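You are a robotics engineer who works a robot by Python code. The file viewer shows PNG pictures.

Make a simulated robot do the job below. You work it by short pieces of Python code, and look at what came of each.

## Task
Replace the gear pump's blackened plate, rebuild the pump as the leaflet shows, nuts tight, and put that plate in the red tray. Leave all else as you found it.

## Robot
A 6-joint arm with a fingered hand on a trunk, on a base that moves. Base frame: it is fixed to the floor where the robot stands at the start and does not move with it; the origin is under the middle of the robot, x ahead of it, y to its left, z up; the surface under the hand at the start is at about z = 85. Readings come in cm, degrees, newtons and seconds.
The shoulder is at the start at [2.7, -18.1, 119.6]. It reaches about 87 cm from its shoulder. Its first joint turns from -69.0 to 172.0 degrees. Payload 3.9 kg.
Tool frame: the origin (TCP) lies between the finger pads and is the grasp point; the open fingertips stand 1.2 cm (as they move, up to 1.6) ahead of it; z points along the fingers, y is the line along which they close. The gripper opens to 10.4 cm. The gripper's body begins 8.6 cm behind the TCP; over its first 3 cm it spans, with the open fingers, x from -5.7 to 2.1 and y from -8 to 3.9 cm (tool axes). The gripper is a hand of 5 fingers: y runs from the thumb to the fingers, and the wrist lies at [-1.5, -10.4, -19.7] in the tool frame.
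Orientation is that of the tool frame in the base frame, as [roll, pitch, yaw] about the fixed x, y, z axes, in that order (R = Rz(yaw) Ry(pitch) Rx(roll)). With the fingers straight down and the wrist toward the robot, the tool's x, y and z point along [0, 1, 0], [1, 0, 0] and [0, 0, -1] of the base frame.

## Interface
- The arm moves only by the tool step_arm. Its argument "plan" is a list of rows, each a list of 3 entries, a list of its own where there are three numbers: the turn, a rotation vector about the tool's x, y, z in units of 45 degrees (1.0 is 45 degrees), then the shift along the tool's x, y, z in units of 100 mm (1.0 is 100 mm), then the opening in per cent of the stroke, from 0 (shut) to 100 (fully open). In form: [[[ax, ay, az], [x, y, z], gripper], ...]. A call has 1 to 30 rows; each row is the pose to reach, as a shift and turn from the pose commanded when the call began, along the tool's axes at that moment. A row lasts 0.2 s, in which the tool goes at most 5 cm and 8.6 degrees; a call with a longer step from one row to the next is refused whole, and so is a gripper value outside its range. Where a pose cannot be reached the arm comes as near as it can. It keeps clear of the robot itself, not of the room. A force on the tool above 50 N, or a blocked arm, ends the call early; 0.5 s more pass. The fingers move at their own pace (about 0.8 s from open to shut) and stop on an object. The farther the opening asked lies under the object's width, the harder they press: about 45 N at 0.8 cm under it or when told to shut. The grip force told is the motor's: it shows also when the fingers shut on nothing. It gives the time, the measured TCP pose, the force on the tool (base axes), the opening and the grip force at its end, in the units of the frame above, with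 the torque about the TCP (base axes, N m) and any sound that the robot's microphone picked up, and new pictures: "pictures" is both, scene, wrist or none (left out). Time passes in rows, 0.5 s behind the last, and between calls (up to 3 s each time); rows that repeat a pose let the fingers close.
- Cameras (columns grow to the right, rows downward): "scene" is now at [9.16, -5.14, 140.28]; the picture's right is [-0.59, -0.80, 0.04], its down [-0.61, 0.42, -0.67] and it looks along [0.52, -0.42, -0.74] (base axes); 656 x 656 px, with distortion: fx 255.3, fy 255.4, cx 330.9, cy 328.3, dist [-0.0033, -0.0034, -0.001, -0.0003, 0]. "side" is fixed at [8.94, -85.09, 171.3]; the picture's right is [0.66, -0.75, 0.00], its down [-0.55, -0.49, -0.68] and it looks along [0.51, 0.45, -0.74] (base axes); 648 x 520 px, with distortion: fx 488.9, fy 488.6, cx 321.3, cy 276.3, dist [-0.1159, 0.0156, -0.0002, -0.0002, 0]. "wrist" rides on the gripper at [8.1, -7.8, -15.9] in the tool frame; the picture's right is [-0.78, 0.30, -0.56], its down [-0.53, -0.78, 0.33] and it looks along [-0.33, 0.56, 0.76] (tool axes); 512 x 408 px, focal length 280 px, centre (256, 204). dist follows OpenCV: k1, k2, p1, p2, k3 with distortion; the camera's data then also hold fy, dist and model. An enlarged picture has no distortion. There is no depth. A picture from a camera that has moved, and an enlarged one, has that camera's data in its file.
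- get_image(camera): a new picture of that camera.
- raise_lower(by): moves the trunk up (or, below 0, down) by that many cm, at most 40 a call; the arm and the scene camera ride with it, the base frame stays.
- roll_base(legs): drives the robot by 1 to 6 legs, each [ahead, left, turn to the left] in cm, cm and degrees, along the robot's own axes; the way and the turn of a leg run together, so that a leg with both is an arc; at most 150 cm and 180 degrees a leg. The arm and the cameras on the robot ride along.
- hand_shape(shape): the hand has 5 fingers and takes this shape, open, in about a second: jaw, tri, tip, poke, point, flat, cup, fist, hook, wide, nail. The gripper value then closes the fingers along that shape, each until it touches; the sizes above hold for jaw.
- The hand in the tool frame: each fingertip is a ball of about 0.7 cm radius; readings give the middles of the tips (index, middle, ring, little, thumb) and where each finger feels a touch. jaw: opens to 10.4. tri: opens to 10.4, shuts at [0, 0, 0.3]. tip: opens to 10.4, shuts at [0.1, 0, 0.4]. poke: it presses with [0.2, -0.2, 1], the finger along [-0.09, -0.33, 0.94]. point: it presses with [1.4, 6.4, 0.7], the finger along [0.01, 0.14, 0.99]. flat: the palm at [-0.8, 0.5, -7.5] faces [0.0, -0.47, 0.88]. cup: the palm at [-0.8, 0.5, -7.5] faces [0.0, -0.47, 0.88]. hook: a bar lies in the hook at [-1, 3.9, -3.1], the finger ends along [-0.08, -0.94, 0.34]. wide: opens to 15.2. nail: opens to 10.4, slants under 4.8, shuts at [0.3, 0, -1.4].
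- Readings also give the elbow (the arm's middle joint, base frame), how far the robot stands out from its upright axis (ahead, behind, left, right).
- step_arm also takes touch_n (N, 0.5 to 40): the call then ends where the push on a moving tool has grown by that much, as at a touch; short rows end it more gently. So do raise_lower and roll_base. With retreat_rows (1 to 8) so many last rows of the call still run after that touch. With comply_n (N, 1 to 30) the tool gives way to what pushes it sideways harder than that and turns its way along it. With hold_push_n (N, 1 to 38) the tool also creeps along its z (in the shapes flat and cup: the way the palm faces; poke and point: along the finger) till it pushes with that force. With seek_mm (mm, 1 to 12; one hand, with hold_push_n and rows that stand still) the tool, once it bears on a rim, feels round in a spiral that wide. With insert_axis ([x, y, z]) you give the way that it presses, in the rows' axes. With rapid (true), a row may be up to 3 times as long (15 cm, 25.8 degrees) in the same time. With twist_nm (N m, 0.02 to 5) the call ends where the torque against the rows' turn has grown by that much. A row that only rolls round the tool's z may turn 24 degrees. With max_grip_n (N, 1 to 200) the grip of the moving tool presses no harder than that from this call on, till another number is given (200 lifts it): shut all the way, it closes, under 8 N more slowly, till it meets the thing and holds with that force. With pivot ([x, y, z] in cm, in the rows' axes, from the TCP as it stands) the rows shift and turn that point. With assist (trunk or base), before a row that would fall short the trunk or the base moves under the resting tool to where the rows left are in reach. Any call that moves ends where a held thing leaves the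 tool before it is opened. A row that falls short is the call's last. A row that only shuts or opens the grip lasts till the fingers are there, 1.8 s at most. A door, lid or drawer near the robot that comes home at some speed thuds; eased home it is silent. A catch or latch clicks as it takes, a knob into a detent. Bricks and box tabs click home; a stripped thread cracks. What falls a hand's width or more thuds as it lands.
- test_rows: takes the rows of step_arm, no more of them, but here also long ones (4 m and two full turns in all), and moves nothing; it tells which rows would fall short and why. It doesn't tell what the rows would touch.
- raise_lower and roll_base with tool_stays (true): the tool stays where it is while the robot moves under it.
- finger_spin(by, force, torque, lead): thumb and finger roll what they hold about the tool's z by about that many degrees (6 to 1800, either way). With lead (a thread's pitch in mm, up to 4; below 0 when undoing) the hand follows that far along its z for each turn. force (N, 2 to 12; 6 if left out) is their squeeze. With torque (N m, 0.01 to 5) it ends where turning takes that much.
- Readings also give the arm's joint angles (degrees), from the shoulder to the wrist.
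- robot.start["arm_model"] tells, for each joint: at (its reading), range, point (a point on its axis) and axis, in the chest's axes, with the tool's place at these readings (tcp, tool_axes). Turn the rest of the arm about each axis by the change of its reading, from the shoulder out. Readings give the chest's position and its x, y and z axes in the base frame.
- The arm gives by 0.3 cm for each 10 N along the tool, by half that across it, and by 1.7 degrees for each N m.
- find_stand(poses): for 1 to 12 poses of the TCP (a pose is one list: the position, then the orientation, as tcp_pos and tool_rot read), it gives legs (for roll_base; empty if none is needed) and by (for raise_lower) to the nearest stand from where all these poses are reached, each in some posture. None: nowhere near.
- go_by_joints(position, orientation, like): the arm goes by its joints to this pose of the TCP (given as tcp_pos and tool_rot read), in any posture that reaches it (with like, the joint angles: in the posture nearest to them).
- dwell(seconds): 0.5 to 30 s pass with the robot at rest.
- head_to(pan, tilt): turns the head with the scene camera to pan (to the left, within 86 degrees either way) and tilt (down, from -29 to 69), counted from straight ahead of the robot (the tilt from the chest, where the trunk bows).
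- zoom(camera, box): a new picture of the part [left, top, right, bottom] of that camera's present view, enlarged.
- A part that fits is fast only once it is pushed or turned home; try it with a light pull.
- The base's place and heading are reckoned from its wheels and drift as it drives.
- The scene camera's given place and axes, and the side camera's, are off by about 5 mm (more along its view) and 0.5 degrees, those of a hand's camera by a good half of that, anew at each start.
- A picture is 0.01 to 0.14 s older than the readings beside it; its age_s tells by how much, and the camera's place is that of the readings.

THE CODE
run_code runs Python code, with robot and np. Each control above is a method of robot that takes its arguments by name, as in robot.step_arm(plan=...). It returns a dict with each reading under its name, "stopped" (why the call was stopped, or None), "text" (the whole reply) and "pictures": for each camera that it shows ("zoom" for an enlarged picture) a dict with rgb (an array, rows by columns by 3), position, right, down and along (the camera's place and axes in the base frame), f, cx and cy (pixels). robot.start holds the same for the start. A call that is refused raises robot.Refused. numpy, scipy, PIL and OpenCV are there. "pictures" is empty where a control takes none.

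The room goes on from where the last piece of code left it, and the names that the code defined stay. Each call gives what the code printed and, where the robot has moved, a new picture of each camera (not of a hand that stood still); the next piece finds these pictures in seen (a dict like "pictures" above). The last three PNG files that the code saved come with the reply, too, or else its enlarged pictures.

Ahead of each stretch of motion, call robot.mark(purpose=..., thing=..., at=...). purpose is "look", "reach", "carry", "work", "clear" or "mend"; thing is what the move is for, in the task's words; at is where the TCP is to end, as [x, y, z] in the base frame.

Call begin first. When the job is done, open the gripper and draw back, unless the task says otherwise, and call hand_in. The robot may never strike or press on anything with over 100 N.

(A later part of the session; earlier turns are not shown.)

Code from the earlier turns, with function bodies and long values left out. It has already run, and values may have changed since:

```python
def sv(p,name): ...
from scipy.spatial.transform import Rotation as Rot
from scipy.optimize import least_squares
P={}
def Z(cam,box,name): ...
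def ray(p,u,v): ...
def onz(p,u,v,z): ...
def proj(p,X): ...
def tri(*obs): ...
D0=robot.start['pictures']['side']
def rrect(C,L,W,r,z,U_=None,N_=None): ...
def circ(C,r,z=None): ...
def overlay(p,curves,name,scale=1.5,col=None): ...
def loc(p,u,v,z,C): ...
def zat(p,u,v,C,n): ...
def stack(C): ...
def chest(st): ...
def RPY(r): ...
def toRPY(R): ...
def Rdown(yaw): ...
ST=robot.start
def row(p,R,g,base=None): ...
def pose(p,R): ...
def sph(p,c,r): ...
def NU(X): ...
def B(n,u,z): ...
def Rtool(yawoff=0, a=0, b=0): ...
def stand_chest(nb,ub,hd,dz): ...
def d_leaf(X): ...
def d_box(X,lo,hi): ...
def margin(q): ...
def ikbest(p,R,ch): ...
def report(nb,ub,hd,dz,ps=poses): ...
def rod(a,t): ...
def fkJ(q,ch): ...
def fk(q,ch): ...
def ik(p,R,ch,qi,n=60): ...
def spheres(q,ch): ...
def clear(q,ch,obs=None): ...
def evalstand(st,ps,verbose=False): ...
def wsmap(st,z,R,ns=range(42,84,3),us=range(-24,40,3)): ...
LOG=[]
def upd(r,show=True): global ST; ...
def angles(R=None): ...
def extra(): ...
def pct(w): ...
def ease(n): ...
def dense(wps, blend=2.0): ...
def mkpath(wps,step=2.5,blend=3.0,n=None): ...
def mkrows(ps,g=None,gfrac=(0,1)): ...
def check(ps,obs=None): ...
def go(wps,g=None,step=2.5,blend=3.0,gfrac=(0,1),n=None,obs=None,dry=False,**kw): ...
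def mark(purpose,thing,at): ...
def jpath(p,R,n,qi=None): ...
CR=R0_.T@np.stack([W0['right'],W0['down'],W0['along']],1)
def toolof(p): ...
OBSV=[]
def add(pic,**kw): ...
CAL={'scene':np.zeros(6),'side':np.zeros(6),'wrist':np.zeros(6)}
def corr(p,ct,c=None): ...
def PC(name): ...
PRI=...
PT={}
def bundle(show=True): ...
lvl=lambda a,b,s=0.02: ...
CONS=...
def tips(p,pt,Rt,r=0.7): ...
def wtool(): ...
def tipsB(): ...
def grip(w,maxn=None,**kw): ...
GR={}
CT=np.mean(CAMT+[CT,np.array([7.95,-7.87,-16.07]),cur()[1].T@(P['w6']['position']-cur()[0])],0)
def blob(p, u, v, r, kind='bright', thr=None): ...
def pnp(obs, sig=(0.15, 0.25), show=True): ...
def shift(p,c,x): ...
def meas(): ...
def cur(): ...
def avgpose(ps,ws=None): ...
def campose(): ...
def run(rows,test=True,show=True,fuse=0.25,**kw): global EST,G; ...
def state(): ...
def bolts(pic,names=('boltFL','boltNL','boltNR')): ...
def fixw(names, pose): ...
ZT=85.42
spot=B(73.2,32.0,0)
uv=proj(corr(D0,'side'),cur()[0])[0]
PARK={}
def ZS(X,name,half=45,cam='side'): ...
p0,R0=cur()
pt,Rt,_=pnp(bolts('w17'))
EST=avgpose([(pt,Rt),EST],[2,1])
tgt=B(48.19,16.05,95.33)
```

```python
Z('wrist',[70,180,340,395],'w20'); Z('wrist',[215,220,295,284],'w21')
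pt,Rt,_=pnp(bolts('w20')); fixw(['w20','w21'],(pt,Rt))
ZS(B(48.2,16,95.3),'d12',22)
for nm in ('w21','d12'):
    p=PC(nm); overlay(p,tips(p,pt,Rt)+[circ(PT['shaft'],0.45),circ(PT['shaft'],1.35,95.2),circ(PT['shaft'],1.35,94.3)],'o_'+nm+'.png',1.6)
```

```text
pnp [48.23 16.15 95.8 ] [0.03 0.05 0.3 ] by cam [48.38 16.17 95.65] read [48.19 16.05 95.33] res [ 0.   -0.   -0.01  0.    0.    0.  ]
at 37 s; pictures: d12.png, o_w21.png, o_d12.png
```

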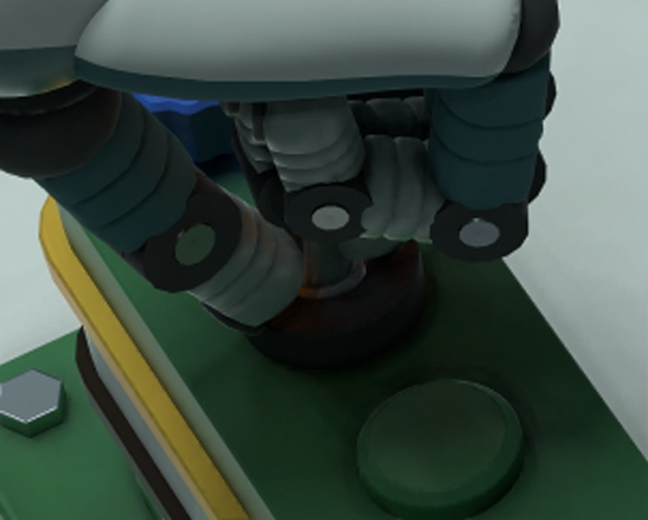

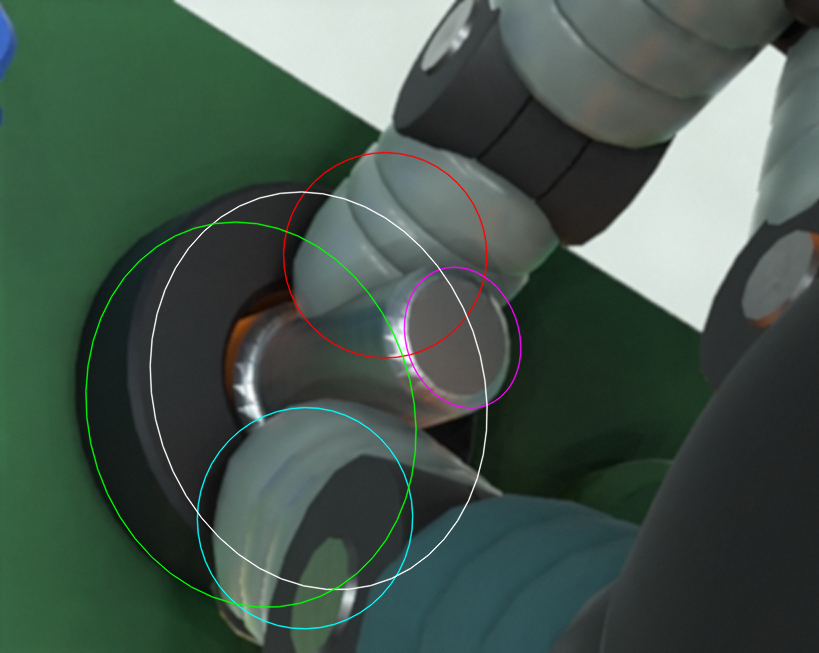

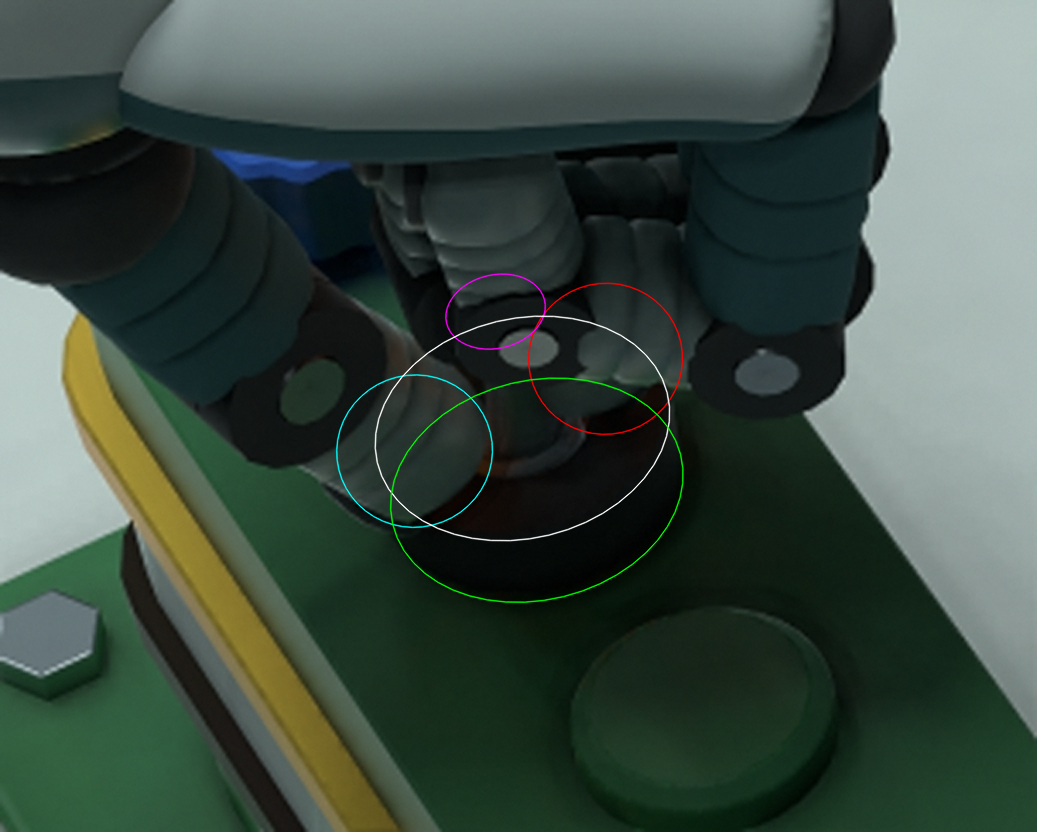

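```python
EST=(B(48.22,16.1,95.5),Rtool())
tgt=B(48.2,16.05,96.1); mark('mend','grip the black ring anew with the nails',tgt)
G=pct(1.3)
run([row(tgt,Rtool(),pct(3)),row(tgt,Rtool(),pct(6))]); 
upd(robot.hand_shape(shape='nail')); extra(); G=100.
run([row(tgt,Rtool(),pct(3.7))]); extra()
Z('wrist',[70,180,340,395],'w22'); Z('wrist',[190,190,330,302],'w23')
pt,Rt,_=pnp(bolts('w22')); fixw(['w22','w23'],(pt,Rt))
ZS(B(48.2,16,95.8),'d13',30)
for nm in ('w23','d13'):
    p=PC(nm); overlay(p,tips(p,pt,Rt)+[circ(PT['shaft'],0.45),circ(PT['shaft'],1.35,95.05),circ(PT['shaft'],1.35,94.3)],'o_'+nm+'.png',1.6)
```

```text
t 38.3 stop: None | F(NUz) [-0.16  0.56  0.1 ] T [-0.01  0.   -0.03] w 5.92 gf 0.1 q [6.0, 7.0, 0.0, 125.4, -2.7, -95.1, 15.2]
   meas avg [48.27 15.98 95.91] [ 0.22 -0.2   0.03] EST [48.22 16.03 96.05] [ 0.05 -0.05  0.01]
t 39.2 stop: None | F(NUz) [ 0.1  -0.03  0.  ] T [-0.01 -0.01 -0.01] w 9.65 gf 0.1 q [6.0, 7.0, 0.0, 125.4, -2.7, -95.1, 15.2]
shape: nail | fingertips: [[0.0, 5.82, 0.14], [-0.91, -0.38, -4.74], [-2.48, -0.7, -5.5], [-3.65, -0.78, -6.23], [0.03, -5.96, 0.21]]
t 40.3 stop: None | F(NUz) [-0.97  0.26 -0.6 ] T [-0.01 -0.02  0.  ] w 5.48 gf 0.0 q [6.0, 7.0, 0.0, 125.4, -2.7, -95.1, 15.2]
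   meas avg [48.28 15.97 95.93] [ 0.21 -0.21  0.04] EST [48.22 16.03 96.06] [ 0.05 -0.05  0.01]
shape: nail | fingertips: [[0.09, 3.0, -1.23], [-0.91, -0.38, -4.74], [-2.48, -0.7, -5.5], [-3.65, -0.78, -6.23], [0.12, -3.72, -0.43]] | joints allow a turn about the tool's z of: [40.0, -110.0]
pnp [48.23 16.03 95.9 ] [ 0.53 -0.15  0.03] by cam [48.3  15.95 96.  ] read [48.22 16.03 96.06] res [ 0.04  0.01 -0.04  0.01  0.   -0.02]
at 41 s; pictures: scene, wrist, side, d13.png, o_w23.png, o_d13.png
```

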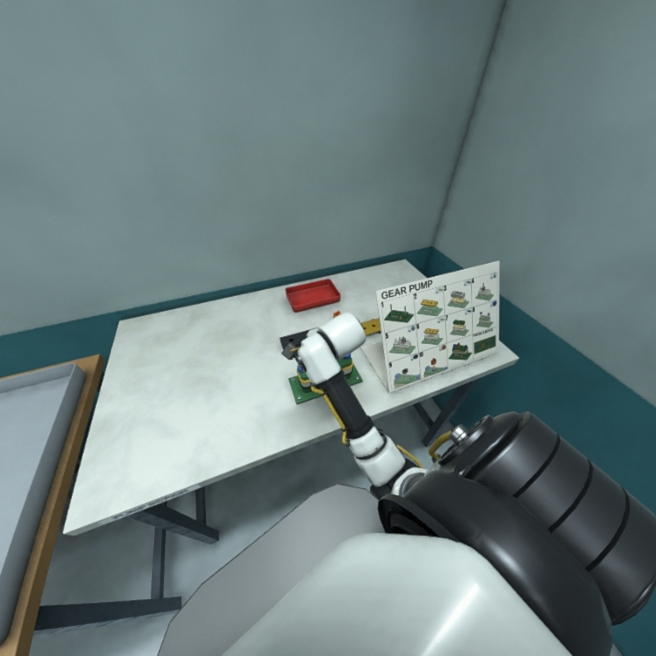

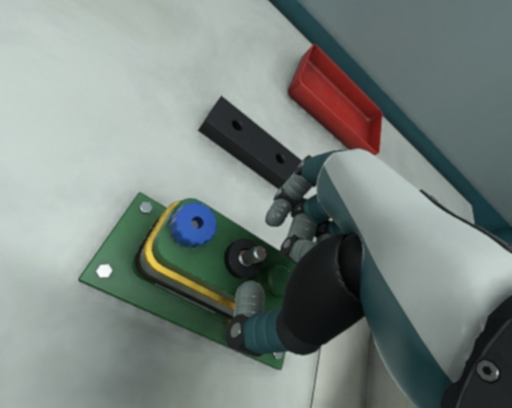

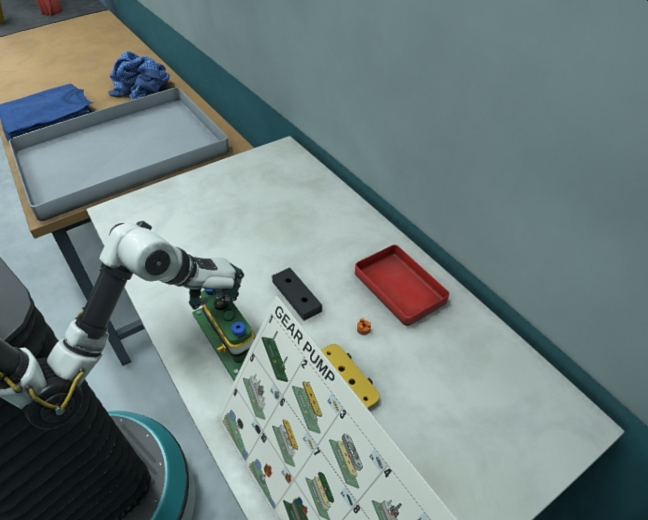

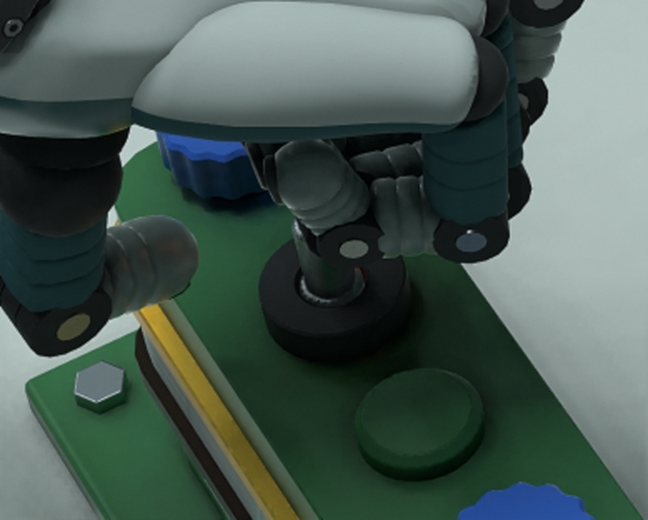

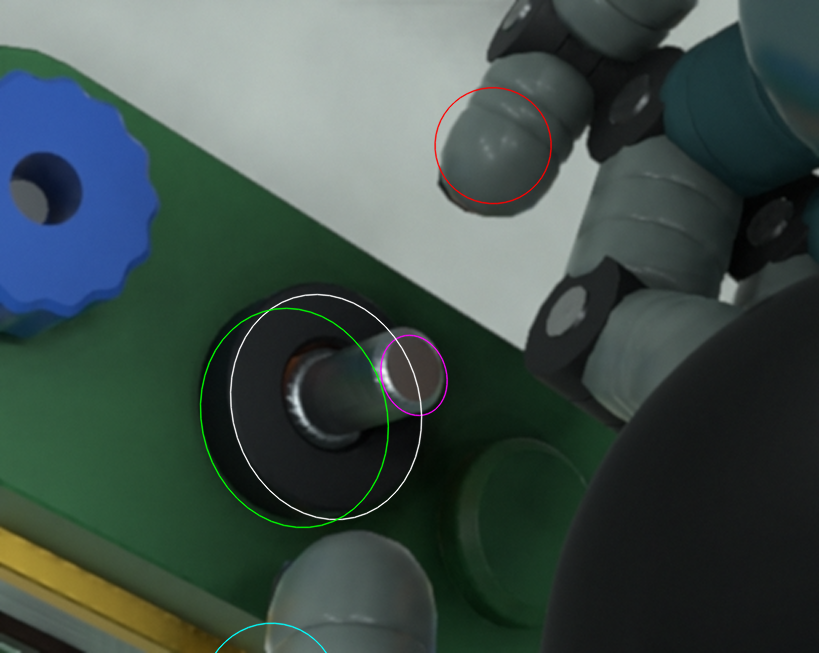

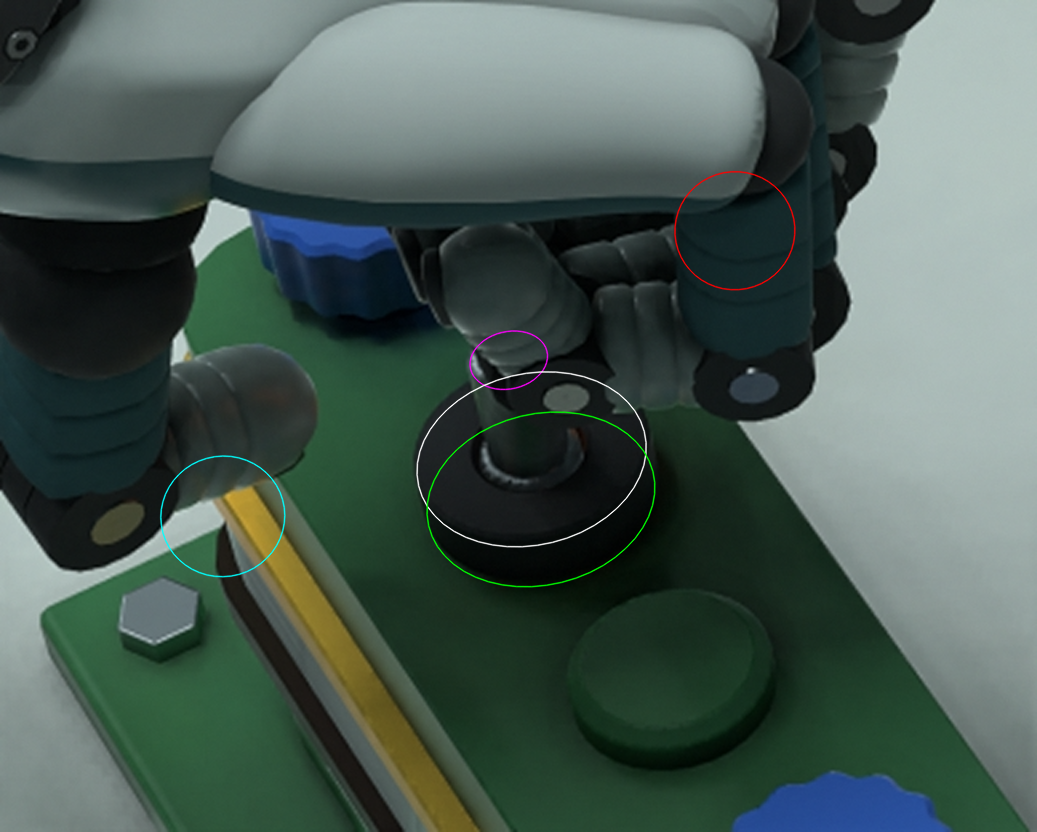

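```python
def toolplane(p,u,v,pose,axis,val):
    o,d=ray(p,u,v); o=pose[1].T@(o-pose[0]); d=pose[1].T@d; return o+d*(val-o[axis])/d[axis]
print('mid DIP',toolplane(PC('w23'),353,194,(pt,Rt),0,-0.15),'index tip',toolplane(PC('w23'),311,99,(pt,Rt),0,0.15),'thumb tip',toolplane(PC('w23'),221,383,(pt,Rt),0,0.2))
EST=avgpose([(pt,Rt),EST],[1,1])
tgt=B(48.25,16.2,93.3); mark('reach','black ring',B(48.25,16.2,93.8))
go([(B(48.25,16.2,94.4),Rtool())],n=4,touch_n=2.5); extra()
if not ST['stopped']:
    go([(tgt,Rtool())],n=8,touch_n=2.5); extra()
Z('wrist',[70,180,340,395],'w22'); Z('wrist',[200,180,340,292],'w23')
pt,Rt,_=pnp(bolts('w22',('boltFL','boltNL'))); fixw(['w22','w23'],(pt,Rt))
ZS(B(48.2,16,95.3),'d13',30)
for nm in ('w23','d13'):
    p=PC(nm); overlay(p,tips(p,pt,Rt)+[circ(PT['shaft'],0.45),circ(PT['shaft'],1.4,95.05),circ(PT['shaft'],1.4,94.3)],'o_'+nm+'.png',1.6)
```

```text
mid DIP [-0.15  0.24 -3.35] index tip [ 0.15  2.63 -1.57] thumb tip [ 0.2  -2.99 -1.72]
check: margin 19.7 max dq 1.1 {'leaf': (13.8, 'hand'), 'pump': (8.0, 'hand'), 'table': (15.4, 'fore'), 'col': (-0.2, 'elbow')} q end [  5.   7.   0. 123.  -3. -91.  16.]
t 41.8 stop: None | F(NUz) [-0.2  -0.36  0.7 ] T [ 0.   -0.03 -0.01] w 3.74 gf 0.1 q [4.2, 7.1, 0.0, 124.0, -2.9, -91.9, 16.0]
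   meas avg [48.19 16.15 94.36] [-0.34 -0.29  0.06] EST [48.24 16.19 94.39] [-0.09 -0.07  0.02]
shape: nail | fingertips: [[0.22, 2.64, -1.39], [-0.91, -0.38, -4.74], [-2.48, -0.7, -5.5], [-3.65, -0.78, -6.23], [0.11, -2.75, -1.56]] | joints allow a turn about the tool's z of: [20.0, -110.0]
check: margin 21.1 max dq 1.1 {'leaf': (13.6, 'hand'), 'pump': (6.9, 'hand'), 'table': (15.1, 'fore'), 'col': (-0.3, 'elbow')} q end [  4.   7.   0. 122.  -3. -89.  16.]
t 43.9 stop: stopped in row 8: the force on the tool changed by as much as was asked; the commanded pose now lies on the row's line, as far along as the tool got | F(NUz) [0.53 0.07 1.2 ] T [-0.01 -0.02  0.  ] w 3.73 gf 0.1 q [3.8, 6.5, 0.0, 122.8, -3.7, -90.5, 15.5]
   meas avg [48.27 16.13 93.48] [-0.33  0.11 -0.11] EST [48.27 16.13 93.48] [-0.33  0.11 -0.11]
shape: nail | fingertips: [[0.22, 2.64, -1.39], [-0.91, -0.38, -4.74], [-2.48, -0.7, -5.5], [-3.65, -0.78, -6.23], [0.11, -2.75, -1.56]] | joints allow a turn about the tool's z of: [20.0, -110.0] | stopped in row 8: the force on the tool changed by as much as was asked; the commanded pose now lies on the row's line, as far along as the tool got
pnp [48.19 16.2  93.56] [-0.43  0.11 -0.11] by cam [48.23 16.14 93.49] read [48.27 16.13 93.48] res [ 0.01 -0.01 -0.    0.01]
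at 44 s; pictures: scene, wrist, side, d13.png, o_w23.png, o_d13.png
```

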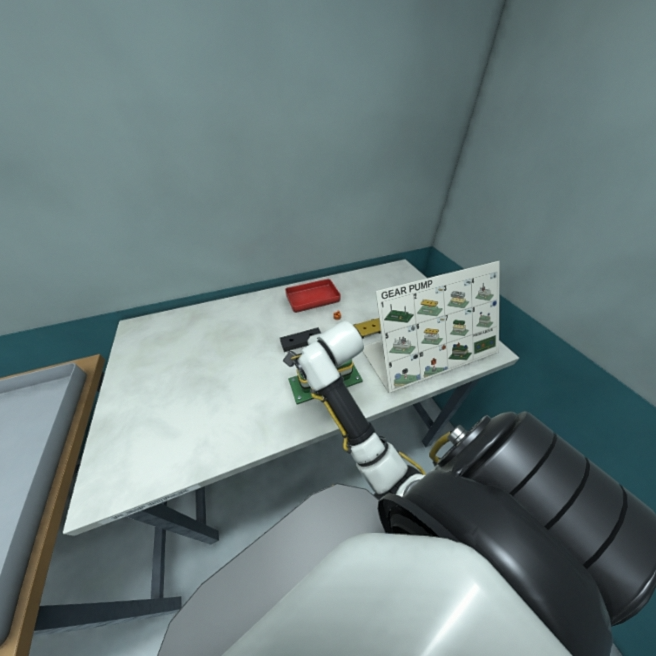

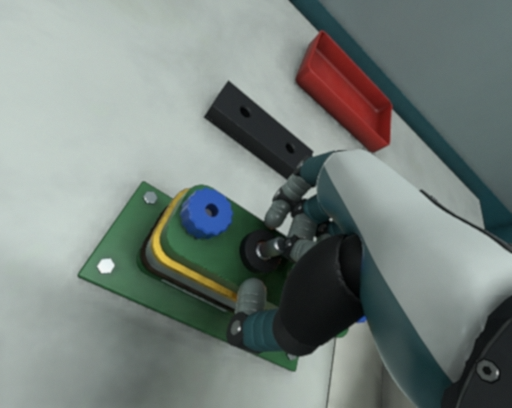

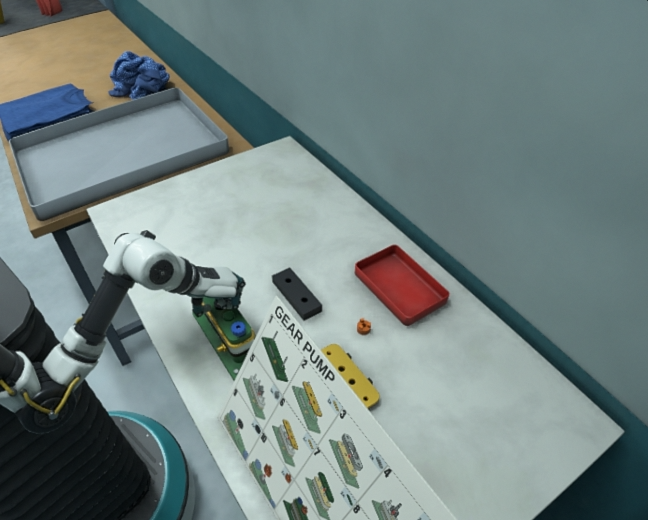

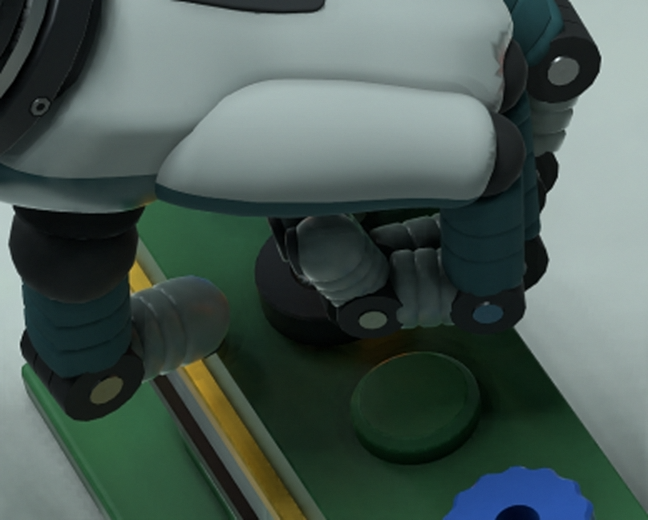

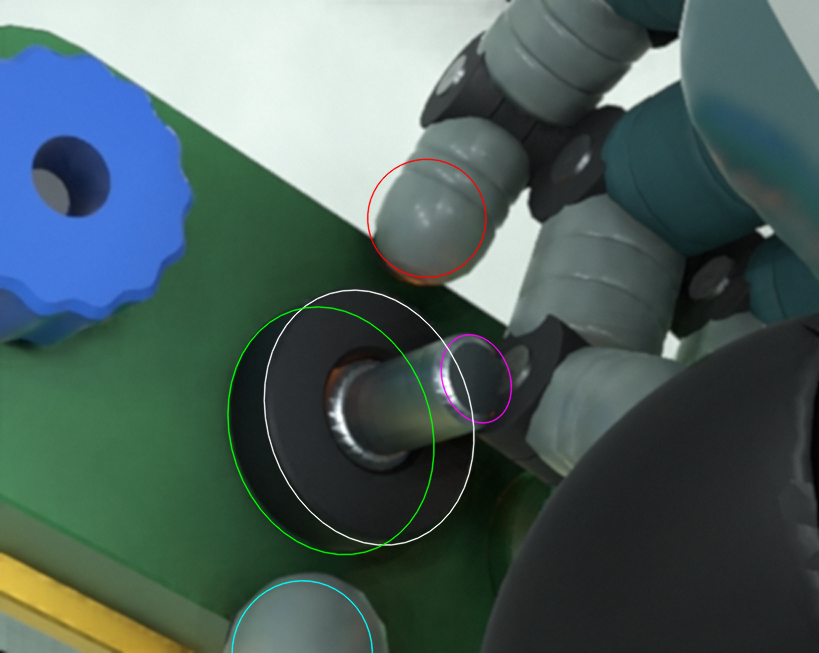

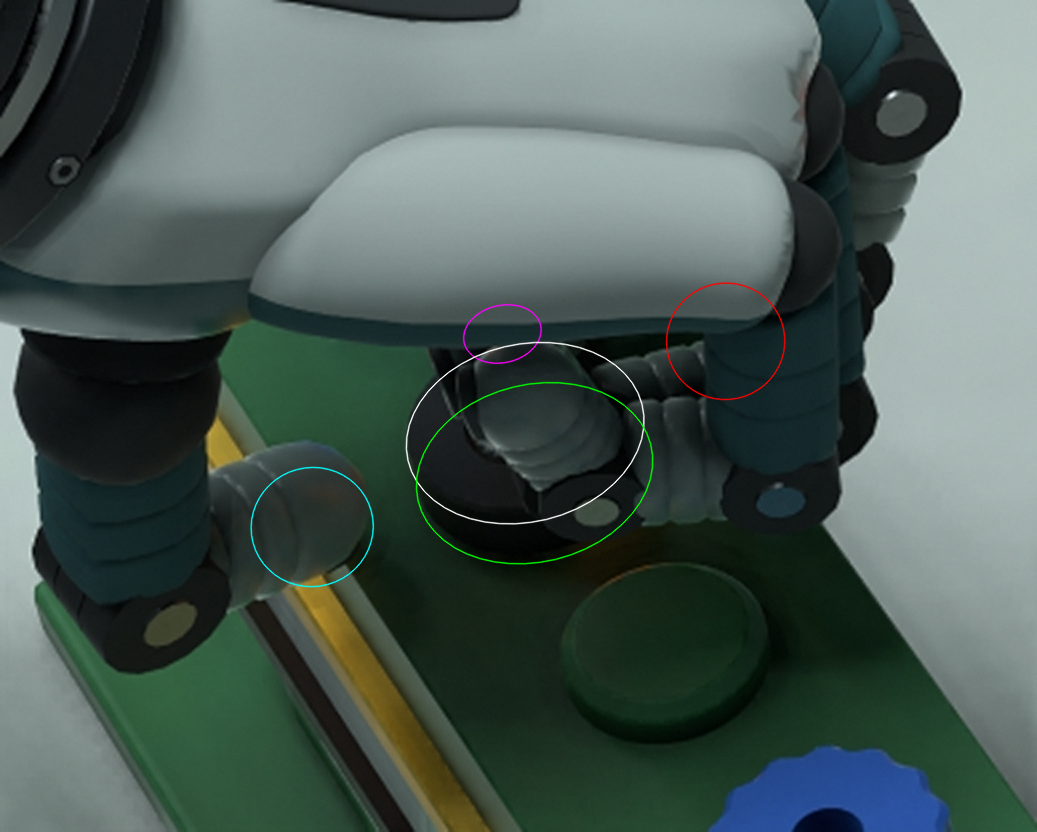

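```python
p0,R0=cur(); mark('work','pinch the black ring',p0)
run([row(p0,R0,0)]*3,max_grip_n=5,hold_push_n=3); extra()
Z('wrist',[200,180,340,292],'w24'); ZS(B(48.2,16,95.3),'d14',30)
```

```text
t 46.0 stop: None | F(NUz) [0.22 0.46 0.3 ] T [ 0.01 -0.01  0.01] w 2.08 gf 4.8 q [3.6, 6.6, 0.0, 122.8, -3.6, -90.4, 15.6]
   meas avg [48.24 16.21 93.46] [-0.27  0.13 -0.16] EST [48.24 16.21 93.46] [-0.27  0.13 -0.16]
mean force: [0.83, -0.62, 1.51] | shape: nail | fingertips: [[0.24, 1.73, -1.48], [-0.92, -0.34, -5.64], [-2.59, -0.57, -6.37], [-3.56, -0.74, -6.82], [0.27, -1.78, -1.48]] | touch: [[0.08, 1.36, -0.79], -, -, -, [0.13, -1.32, -0.9]] | joints allow a turn about the tool's z of: [20.0, -110.0]
at 46 s; pictures: scene, wrist, side, w24.png, d14.png
```

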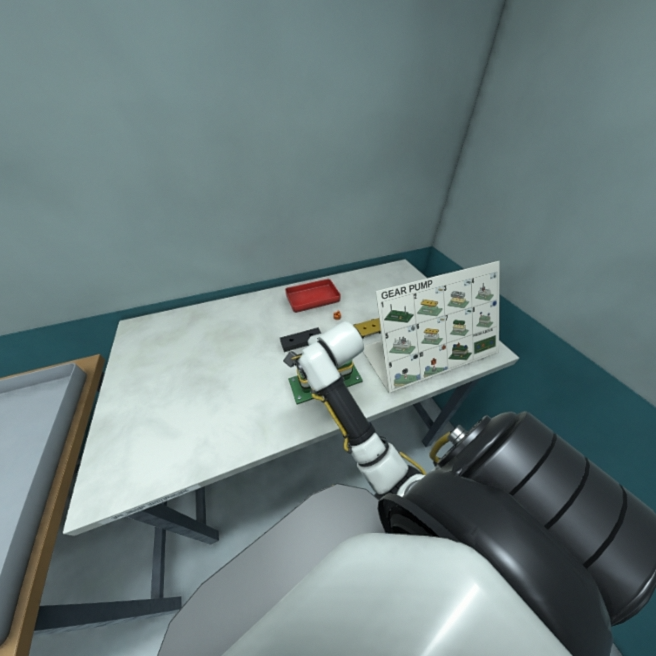

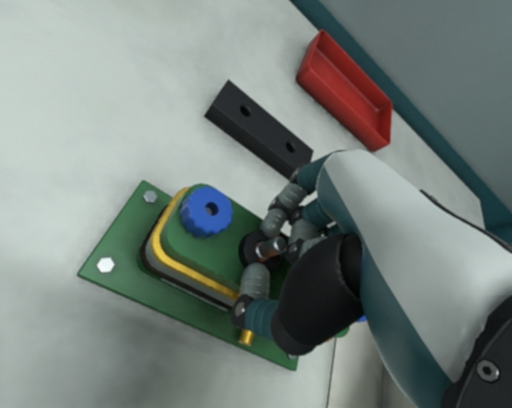

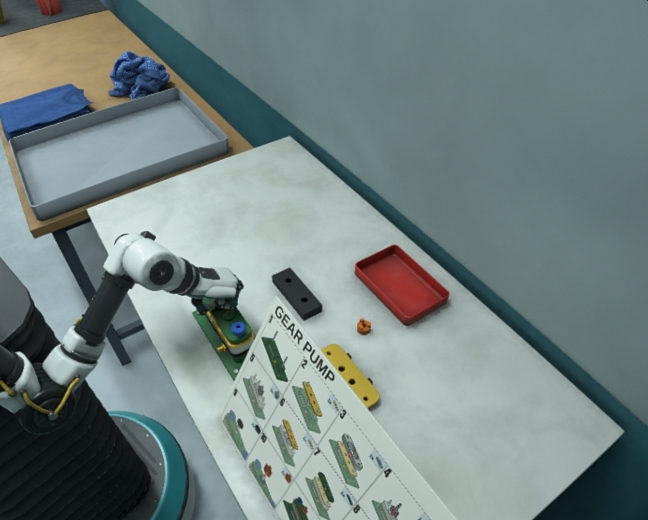

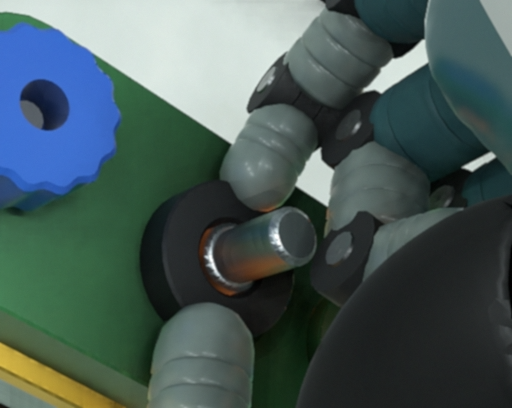

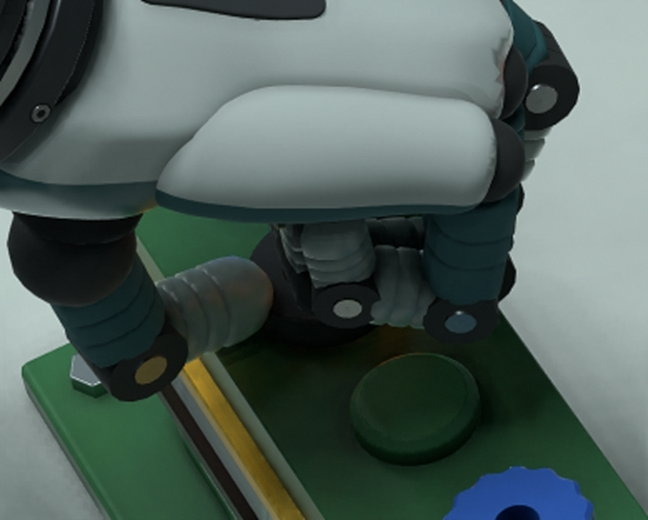

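```python
p0,R0=cur(); GR['ring']=cur(); mark('work','lift the black ring off the shaft',p0+[0,0,3.6])
go([(p0+[0,0,1.2],R0)],n=4); extra()
Z('wrist',[200,180,340,292],'w25'); ZS(B(48.2,16,95.8),'d15',30)
```

```text
check: margin 20.9 max dq 0.8 {'leaf': (13.7, 'hand'), 'pump': (7.3, 'hand'), 'table': (15.2, 'fore'), 'col': (-0.4, 'elbow')} q end [  5.   7.   0. 123.  -3. -92.  16.]
t 47.5 stop: stopped in row 4: the held thing left the tool; the commanded pose is now the measured one | F(NUz) [0.93 0.79 2.8 ] T [-0.01  0.09 -0.03] w 0.92 gf 0.1 q [4.6, 6.7, 0.0, 123.7, -3.5, -92.3, 15.4]
   meas avg [48.28 16.18 94.52] [-0.32  0.14 -0.2 ] EST [48.28 16.18 94.52] [-0.32  0.14 -0.2 ]
shape: nail | fingertips: [[0.26, 1.11, -1.33], [-0.87, -0.26, -4.74], [-2.48, -0.72, -5.51], [-3.6, -0.76, -6.23], [0.24, -1.17, -1.49]] | joints allow a turn about the tool's z of: [50.0, -110.0] | stopped in row 4: the held thing left the tool; the commanded pose is now the measured one
at 48 s; pictures: scene, wrist, side, w25.png, d15.png
```

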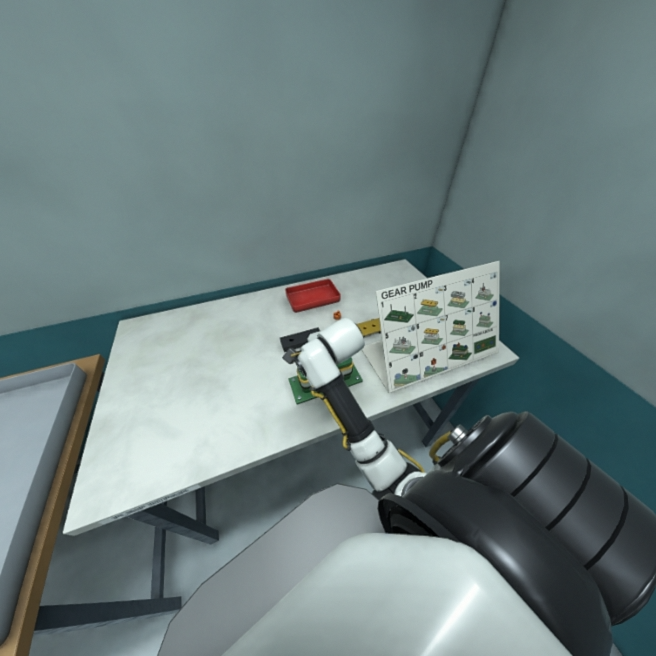

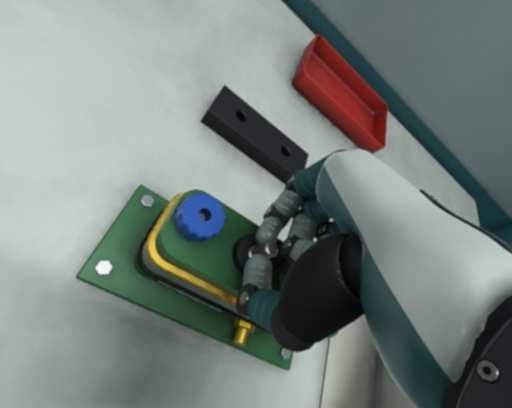

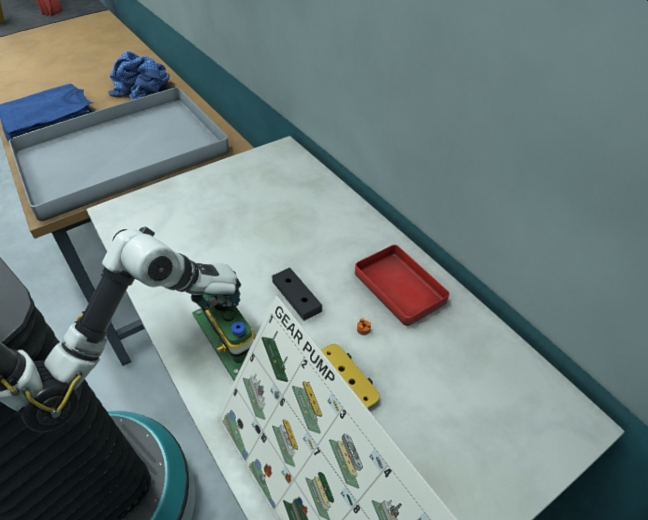

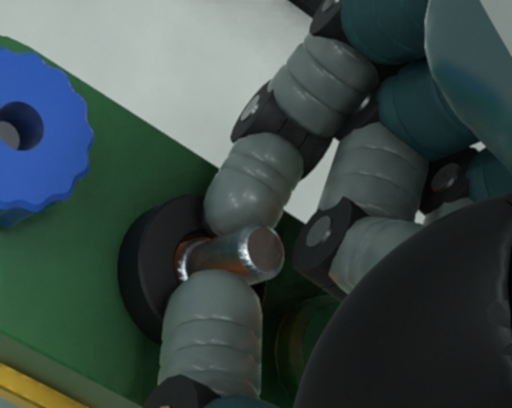

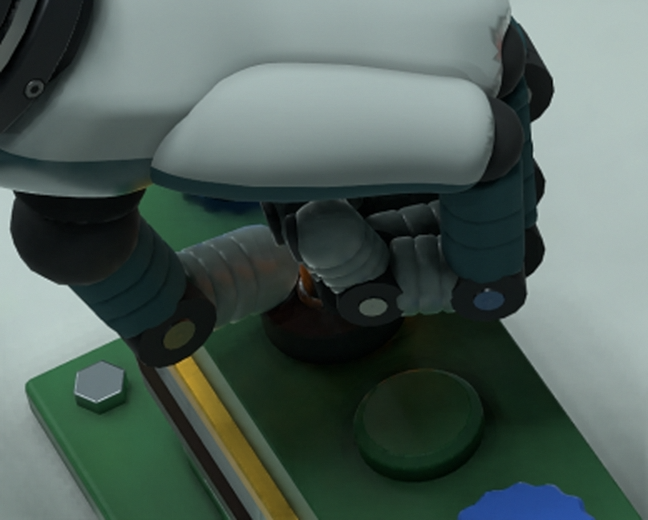

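```python
Z('wrist',[70,180,340,395],'w26')
pt,Rt,_=pnp(bolts('w26')); fixw(['w25','w26'],(pt,Rt))
Z('wrist',[232,235,292,295],'w27'); fixw(['w27'],(pt,Rt)); ZS(pt+Rt@np.array(ST['fingertips'][4]),'d16',16)
for nm in ('w27','d16'):
    p=PC(nm); overlay(p,tips(p,pt,Rt),'o_'+nm+'.png',1.6)
for l in LOG[-9:]: print(l['t'],l['tcp_pos'],l['robot x, y, heading'],l['chest position'])
```

```text
pnp [48.16 16.26 94.31] [-0.77 -0.18 -0.13] by cam [48.32 16.18 94.47] read [48.28 16.18 94.52] res [-0.   -0.03  0.02  0.02 -0.02  0.01]
35.0 [42.68, -27.82, 95.53] [-0.37, -0.15, -0.2] [-2.73, -0.33, 129.77]
37.0 [42.63, -27.89, 95.67] [-0.37, -0.16, -0.2] [-2.75, -0.34, 129.75]
38.3 [42.53, -27.83, 95.84] [-0.37, -0.15, -0.2] [-2.82, -0.22, 129.8]
39.2 [42.54, -27.82, 95.86] [-0.37, -0.15, -0.2] [-2.82, -0.22, 129.8]
40.3 [42.54, -27.82, 95.86] [-0.37, -0.15, -0.2] [-2.82, -0.22, 129.8]
41.8 [42.35, -27.98, 94.42] [-0.37, -0.15, -0.2] [-2.83, -0.23, 129.8]
43.9 [42.56, -27.95, 93.47] [-0.37, -0.15, -0.2] [-2.83, -0.22, 129.8]
46.0 [42.47, -28.09, 93.48] [-0.37, -0.15, -0.2] [-2.83, -0.23, 129.8]
47.5 [42.48, -27.99, 94.57] [-0.37, -0.15, -0.2] [-2.81, -0.22, 129.8]
at 48 s; pictures: d16.png, o_w27.png, o_d16.png
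```

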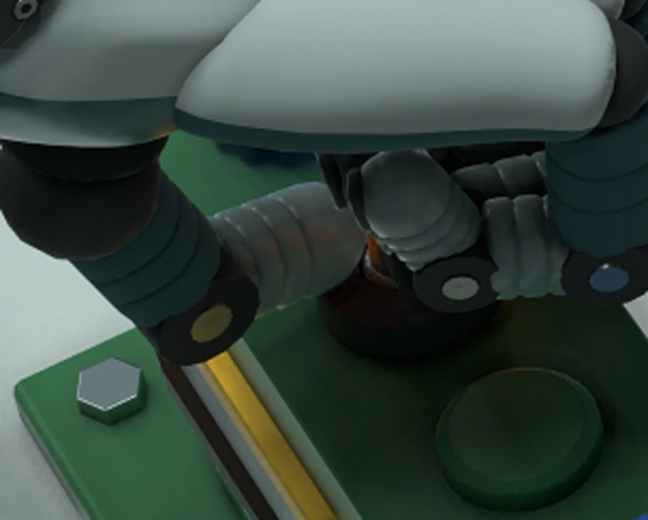

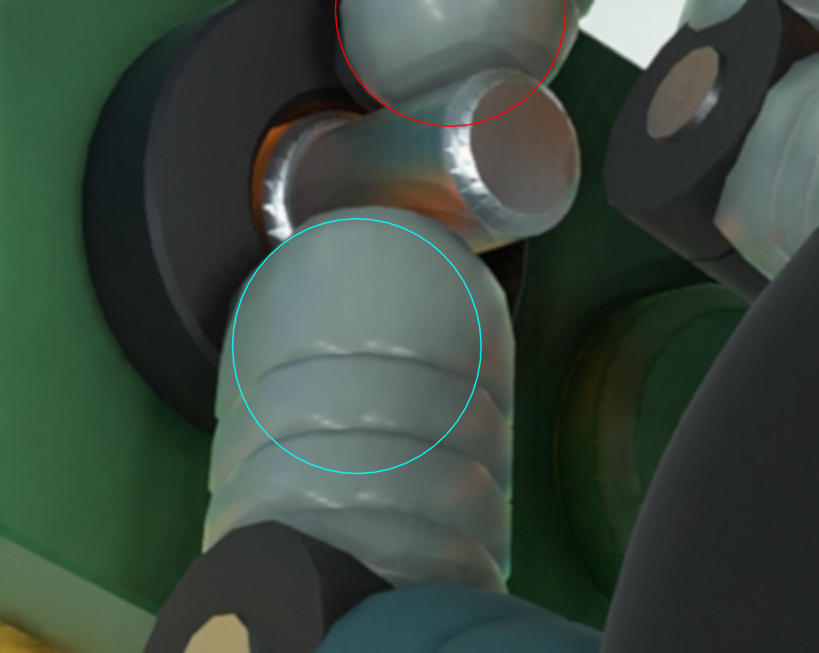

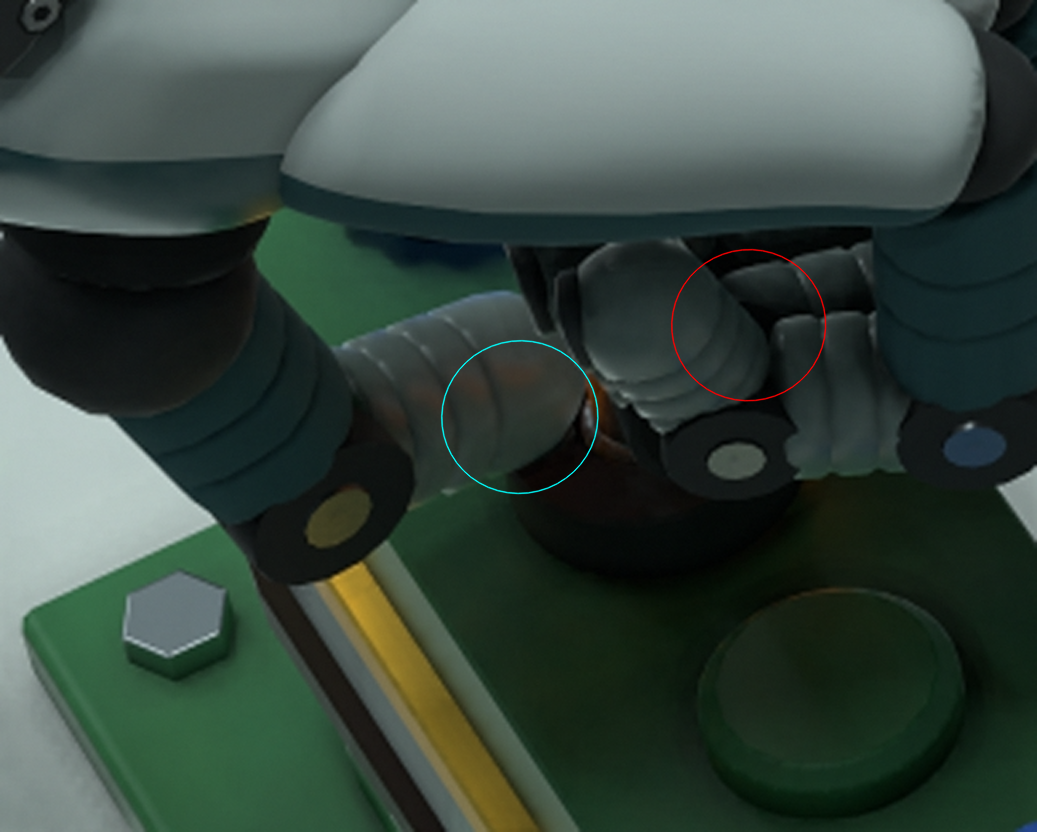

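```python
def logat(t): return [l for l in LOG if abs(l['t']-t)<0.06][-1]
GROUPS={}
def addgroup(t,pics,cam=None):
    l=logat(t); m=(np.array(l['tcp_pos'],float),RPY(l['tool_rot']))
    GROUPS[t]=dict(prior=m if cam is None else avgpose([m,cam]),sig=0.1 if cam is None else 0.075,pics=pics,tips=np.array(l['fingertips']),x=np.zeros(6))
addgroup(8.0,['w1','w2','w3','w4'],toolof(P['w1'])); addgroup(13.5,['w6','w7'],toolof(P['w6'])); addgroup(16.6,['w8','w9'],toolof(P['w8']))
addgroup(21.0,['w12','w13']); addgroup(35.0,['w17','w18']); addgroup(37.0,['w20','w21']); addgroup(43.9,['w22','w23']); addgroup(47.5,['w25','w26','w27'])
OBSV=[o for o in OBSV if o[1]!='w2']
for pic,names in [('w2',None),('w7',None),('w8',None),('w13',None),('w17',None),('w20',None),('w22',('boltFL','boltNL')),('w26',('boltFL','boltNL'))]:
    for o in bolts(pic,names or ('boltFL','boltNL','boltNR')): OBSV.append(('wrist',)+o)
add('w6',nutL=(33.5,129.5),nutR=(475,386)); add('w9',nutL=(105.5,123)); add('w12',nutL=(33.5,164.5)); add('w18',nutL=(115,119)); add('w23',nutL=(44,110)); add('w25',nutL=(19,125))
TIPOBS=[(8.0,'w4',0,297,67,.08),(8.0,'w4',4,203,327,.12),(8.0,'d5',4,239,304,.15),(43.9,'w23',0,273,140,.08),(43.9,'w23',4,192,407,.08),(43.9,'d13',4,190.5,317.5,.12),
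 (47.5,'w27',4,228,219,.08),(47.5,'d16',4,314,239,.12),(13.5,'w6',0,251.5,220,.08),(37.0,'d12',4,262,281,.15)]
def gpose(g,x=None):
    x=g['x'] if x is None else x
    return g['prior'][0]+x[:3],Rot.from_rotvec(np.radians(x[3:])).as_matrix()@g['prior'][1]
def seat(p,pose):
    p=dict(p); pt,Rt=pose; p['position']=pt+Rt@CT; p['right'],p['down'],p['along']=(Rt@CR).T; return p
def ctype(n): return {'s':'scene','d':'side','w':'wrist'}[n[0]]
TOUCH=[lambda p,g:((g[37.0][0]+g[37.0][1]@[0,0,1.04])[2]-(p['shaft'][2]-1.81))/0.07, lambda p,g:((g[43.9][0]+g[43.9][1]@[0,0,-0.85])[2]-(p['shaft'][2]-1.88))/0.15]
def bundle2(show=True):
    names=sorted({o[2] for o in OBSV}); gk=sorted(GROUPS); cts=['scene','side','wrist']; n0=18+3*len(names)
    for n in names:
        if n not in PT:
            ob=[(PC(o[1]),o[3],o[4]) for o in OBSV if o[2]==n]; PT[n]=tri(*ob)[0] if len(ob)>1 else onz(*ob[0],86.5)
    pg={pic:t for t in gk for pic in GROUPS[t]['pics']}
    def f(x):
        c={k:x[6*i:6*i+6] for i,k in enumerate(cts)}; pts={n:x[18+3*i:21+3*i] for i,n in enumerate(names)}
        gx={t:x[n0+6*i:n0+6*i+6] for i,t in enumerate(gk)}; gp={t:gpose(GROUPS[t],gx[t]) for t in gk}; cache={}
        def cam(pic):
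            if pic not in cache: cache[pic]=corr(seat(P[pic],gp[pg[pic]]) if pic in pg else P[pic],ctype(pic),c[ctype(pic)])
            return cache[pic]
        r=[c[k]/PRI[k] for k in cts]
        for ct,pic,n,u,v in OBSV:
            p=cam(pic); r.append((proj(p,pts[n])[0]-[u,v])*np.linalg.norm(pts[n]-p['position'])/p['f']/(0.02 if ct=='wrist' else 0.035))
        for t,pic,i,u,v,sg in TIPOBS:
            p=cam(pic); X=gp[t][0]+gp[t][1]@GROUPS[t]['tips'][i]; r.append((proj(p,X)[0]-[u,v])*np.linalg.norm(X-p['position'])/p['f']/sg)
        r.append([fn(pts,gp) for fn in TOUCH])
        for t in gk: r.append(gx[t]/np.r_[[GROUPS[t]['sig']]*3,[0.15]*3])
        for fn in CONS: r.append(np.atleast_1d(fn(pts)))
        r.append(np.concatenate([(pts[n]-PT[n])/20 for n in names]))
        return np.concatenate(r)
    x0=np.concatenate([CAL[k] for k in cts]+[PT[n] for n in names]+[GROUPS[t]['x'] for t in gk]); s=least_squares(f,x0,loss='soft_l1',f_scale=2)
    for i,k in enumerate(cts): CAL[k]=s.x[6*i:6*i+6]
    for i,n in enumerate(names): PT[n]=s.x[18+3*i:21+3*i]
    for i,t in enumerate(gk):
        GROUPS[t]['x']=s.x[n0+6*i:n0+6*i+6]; fixw(GROUPS[t]['pics'],gpose(GROUPS[t]))
    if show:
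        print(CAL)
        for n in names: print(n,NU(PT[n]))
        k=18+2*len(OBSV); rr=s.fun[18:k].reshape(-1,2); print('rms',np.sqrt((rr**2).mean()),[(o[1],o[2],np.round(e,1)) for o,e in zip(OBSV,rr) if np.abs(e).max()>2.2])
        print('tips',s.fun[k:k+2*len(TIPOBS)],'touch',s.fun[k+2*len(TIPOBS):k+2*len(TIPOBS)+len(TOUCH)])
        for t in gk: print(t,NU(gpose(GROUPS[t])[0]),GROUPS[t]['x'])
bundle2()
```

```text
{'scene': array([-0.23,  0.16, -0.36,  0.3 , -0.33, -0.33]), 'side': array([-0.05,  0.02, -0.32,  0.2 ,  0.07, -0.34]), 'wrist': array([-0.2 , -0.08,  0.36, -0.05, -0.05, -0.01])}
boltFL [51.53  8.67 86.4 ]
boltNL [45.13  8.71 86.4 ]
boltNR [45.23 26.91 86.4 ]
boss [48.45 19.56 94.43]
holdL [66.43 12.23 87.4 ]
holdR [66.45 19.23 87.41]
hold_c1 [68.9   8.76 87.4 ]
hold_c2 [68.9  22.72 87.4 ]
hold_c3 [63.98 22.72 87.4 ]
hold_c3b [64.06 22.75 85.1 ]
nutL [48.33 11.5  95.78]
nutR [48.41 24.12 95.79]
p1 [63.24 33.79 86.85]
p2 [63.26 38.32 86.85]
p3 [63.27 41.92 86.85]
p4 [63.31 46.42 86.85]
shaft [48.36 16.01 96.59]
rms 0.5661659763551814 [('s1', 'boss', array([-2.4,  0.1])), ('s2', 'hold_c2', array([-2.8, -0.8]))]
tips [ 0.02 -0.78  0.8   0.66 -0.77 -0.96 -0.49 -0.63  0.35  0.9  -0.31  0.51  0.47  0.13  0.02  0.33  0.32 -1.17 -1.19 -0.63] touch [-0.83 -1.95]
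8.0 [ 48.12  16.34 102.87] [ 0.08  0.    0.01  0.1  -0.04  0.03]
13.5 [48.06 16.1  98.09] [ 0.02 -0.    0.01 -0.01  0.01  0.06]
16.6 [48.2  15.83 96.12] [-0.07 -0.02 -0.   -0.01  0.04  0.02]
21.0 [48.18 16.02 99.33] [ 0.04 -0.04 -0.1  -0.07 -0.03  0.02]
35.0 [48.33 15.87 95.5 ] [-0.03  0.09 -0.03 -0.01  0.01 -0.02]
37.0 [48.29 16.09 95.77] [-0.07 -0.04  0.1   0.02  0.03 -0.12]
43.9 [48.28 16.11 93.57] [-0.02  0.    0.1  -0.01  0.05 -0.  ]
47.5 [48.26 16.14 94.47] [ 0.03  0.02 -0.1  -0.03 -0.05 -0.02]
at 48 s; pictures: none, as the robot has not moved
```

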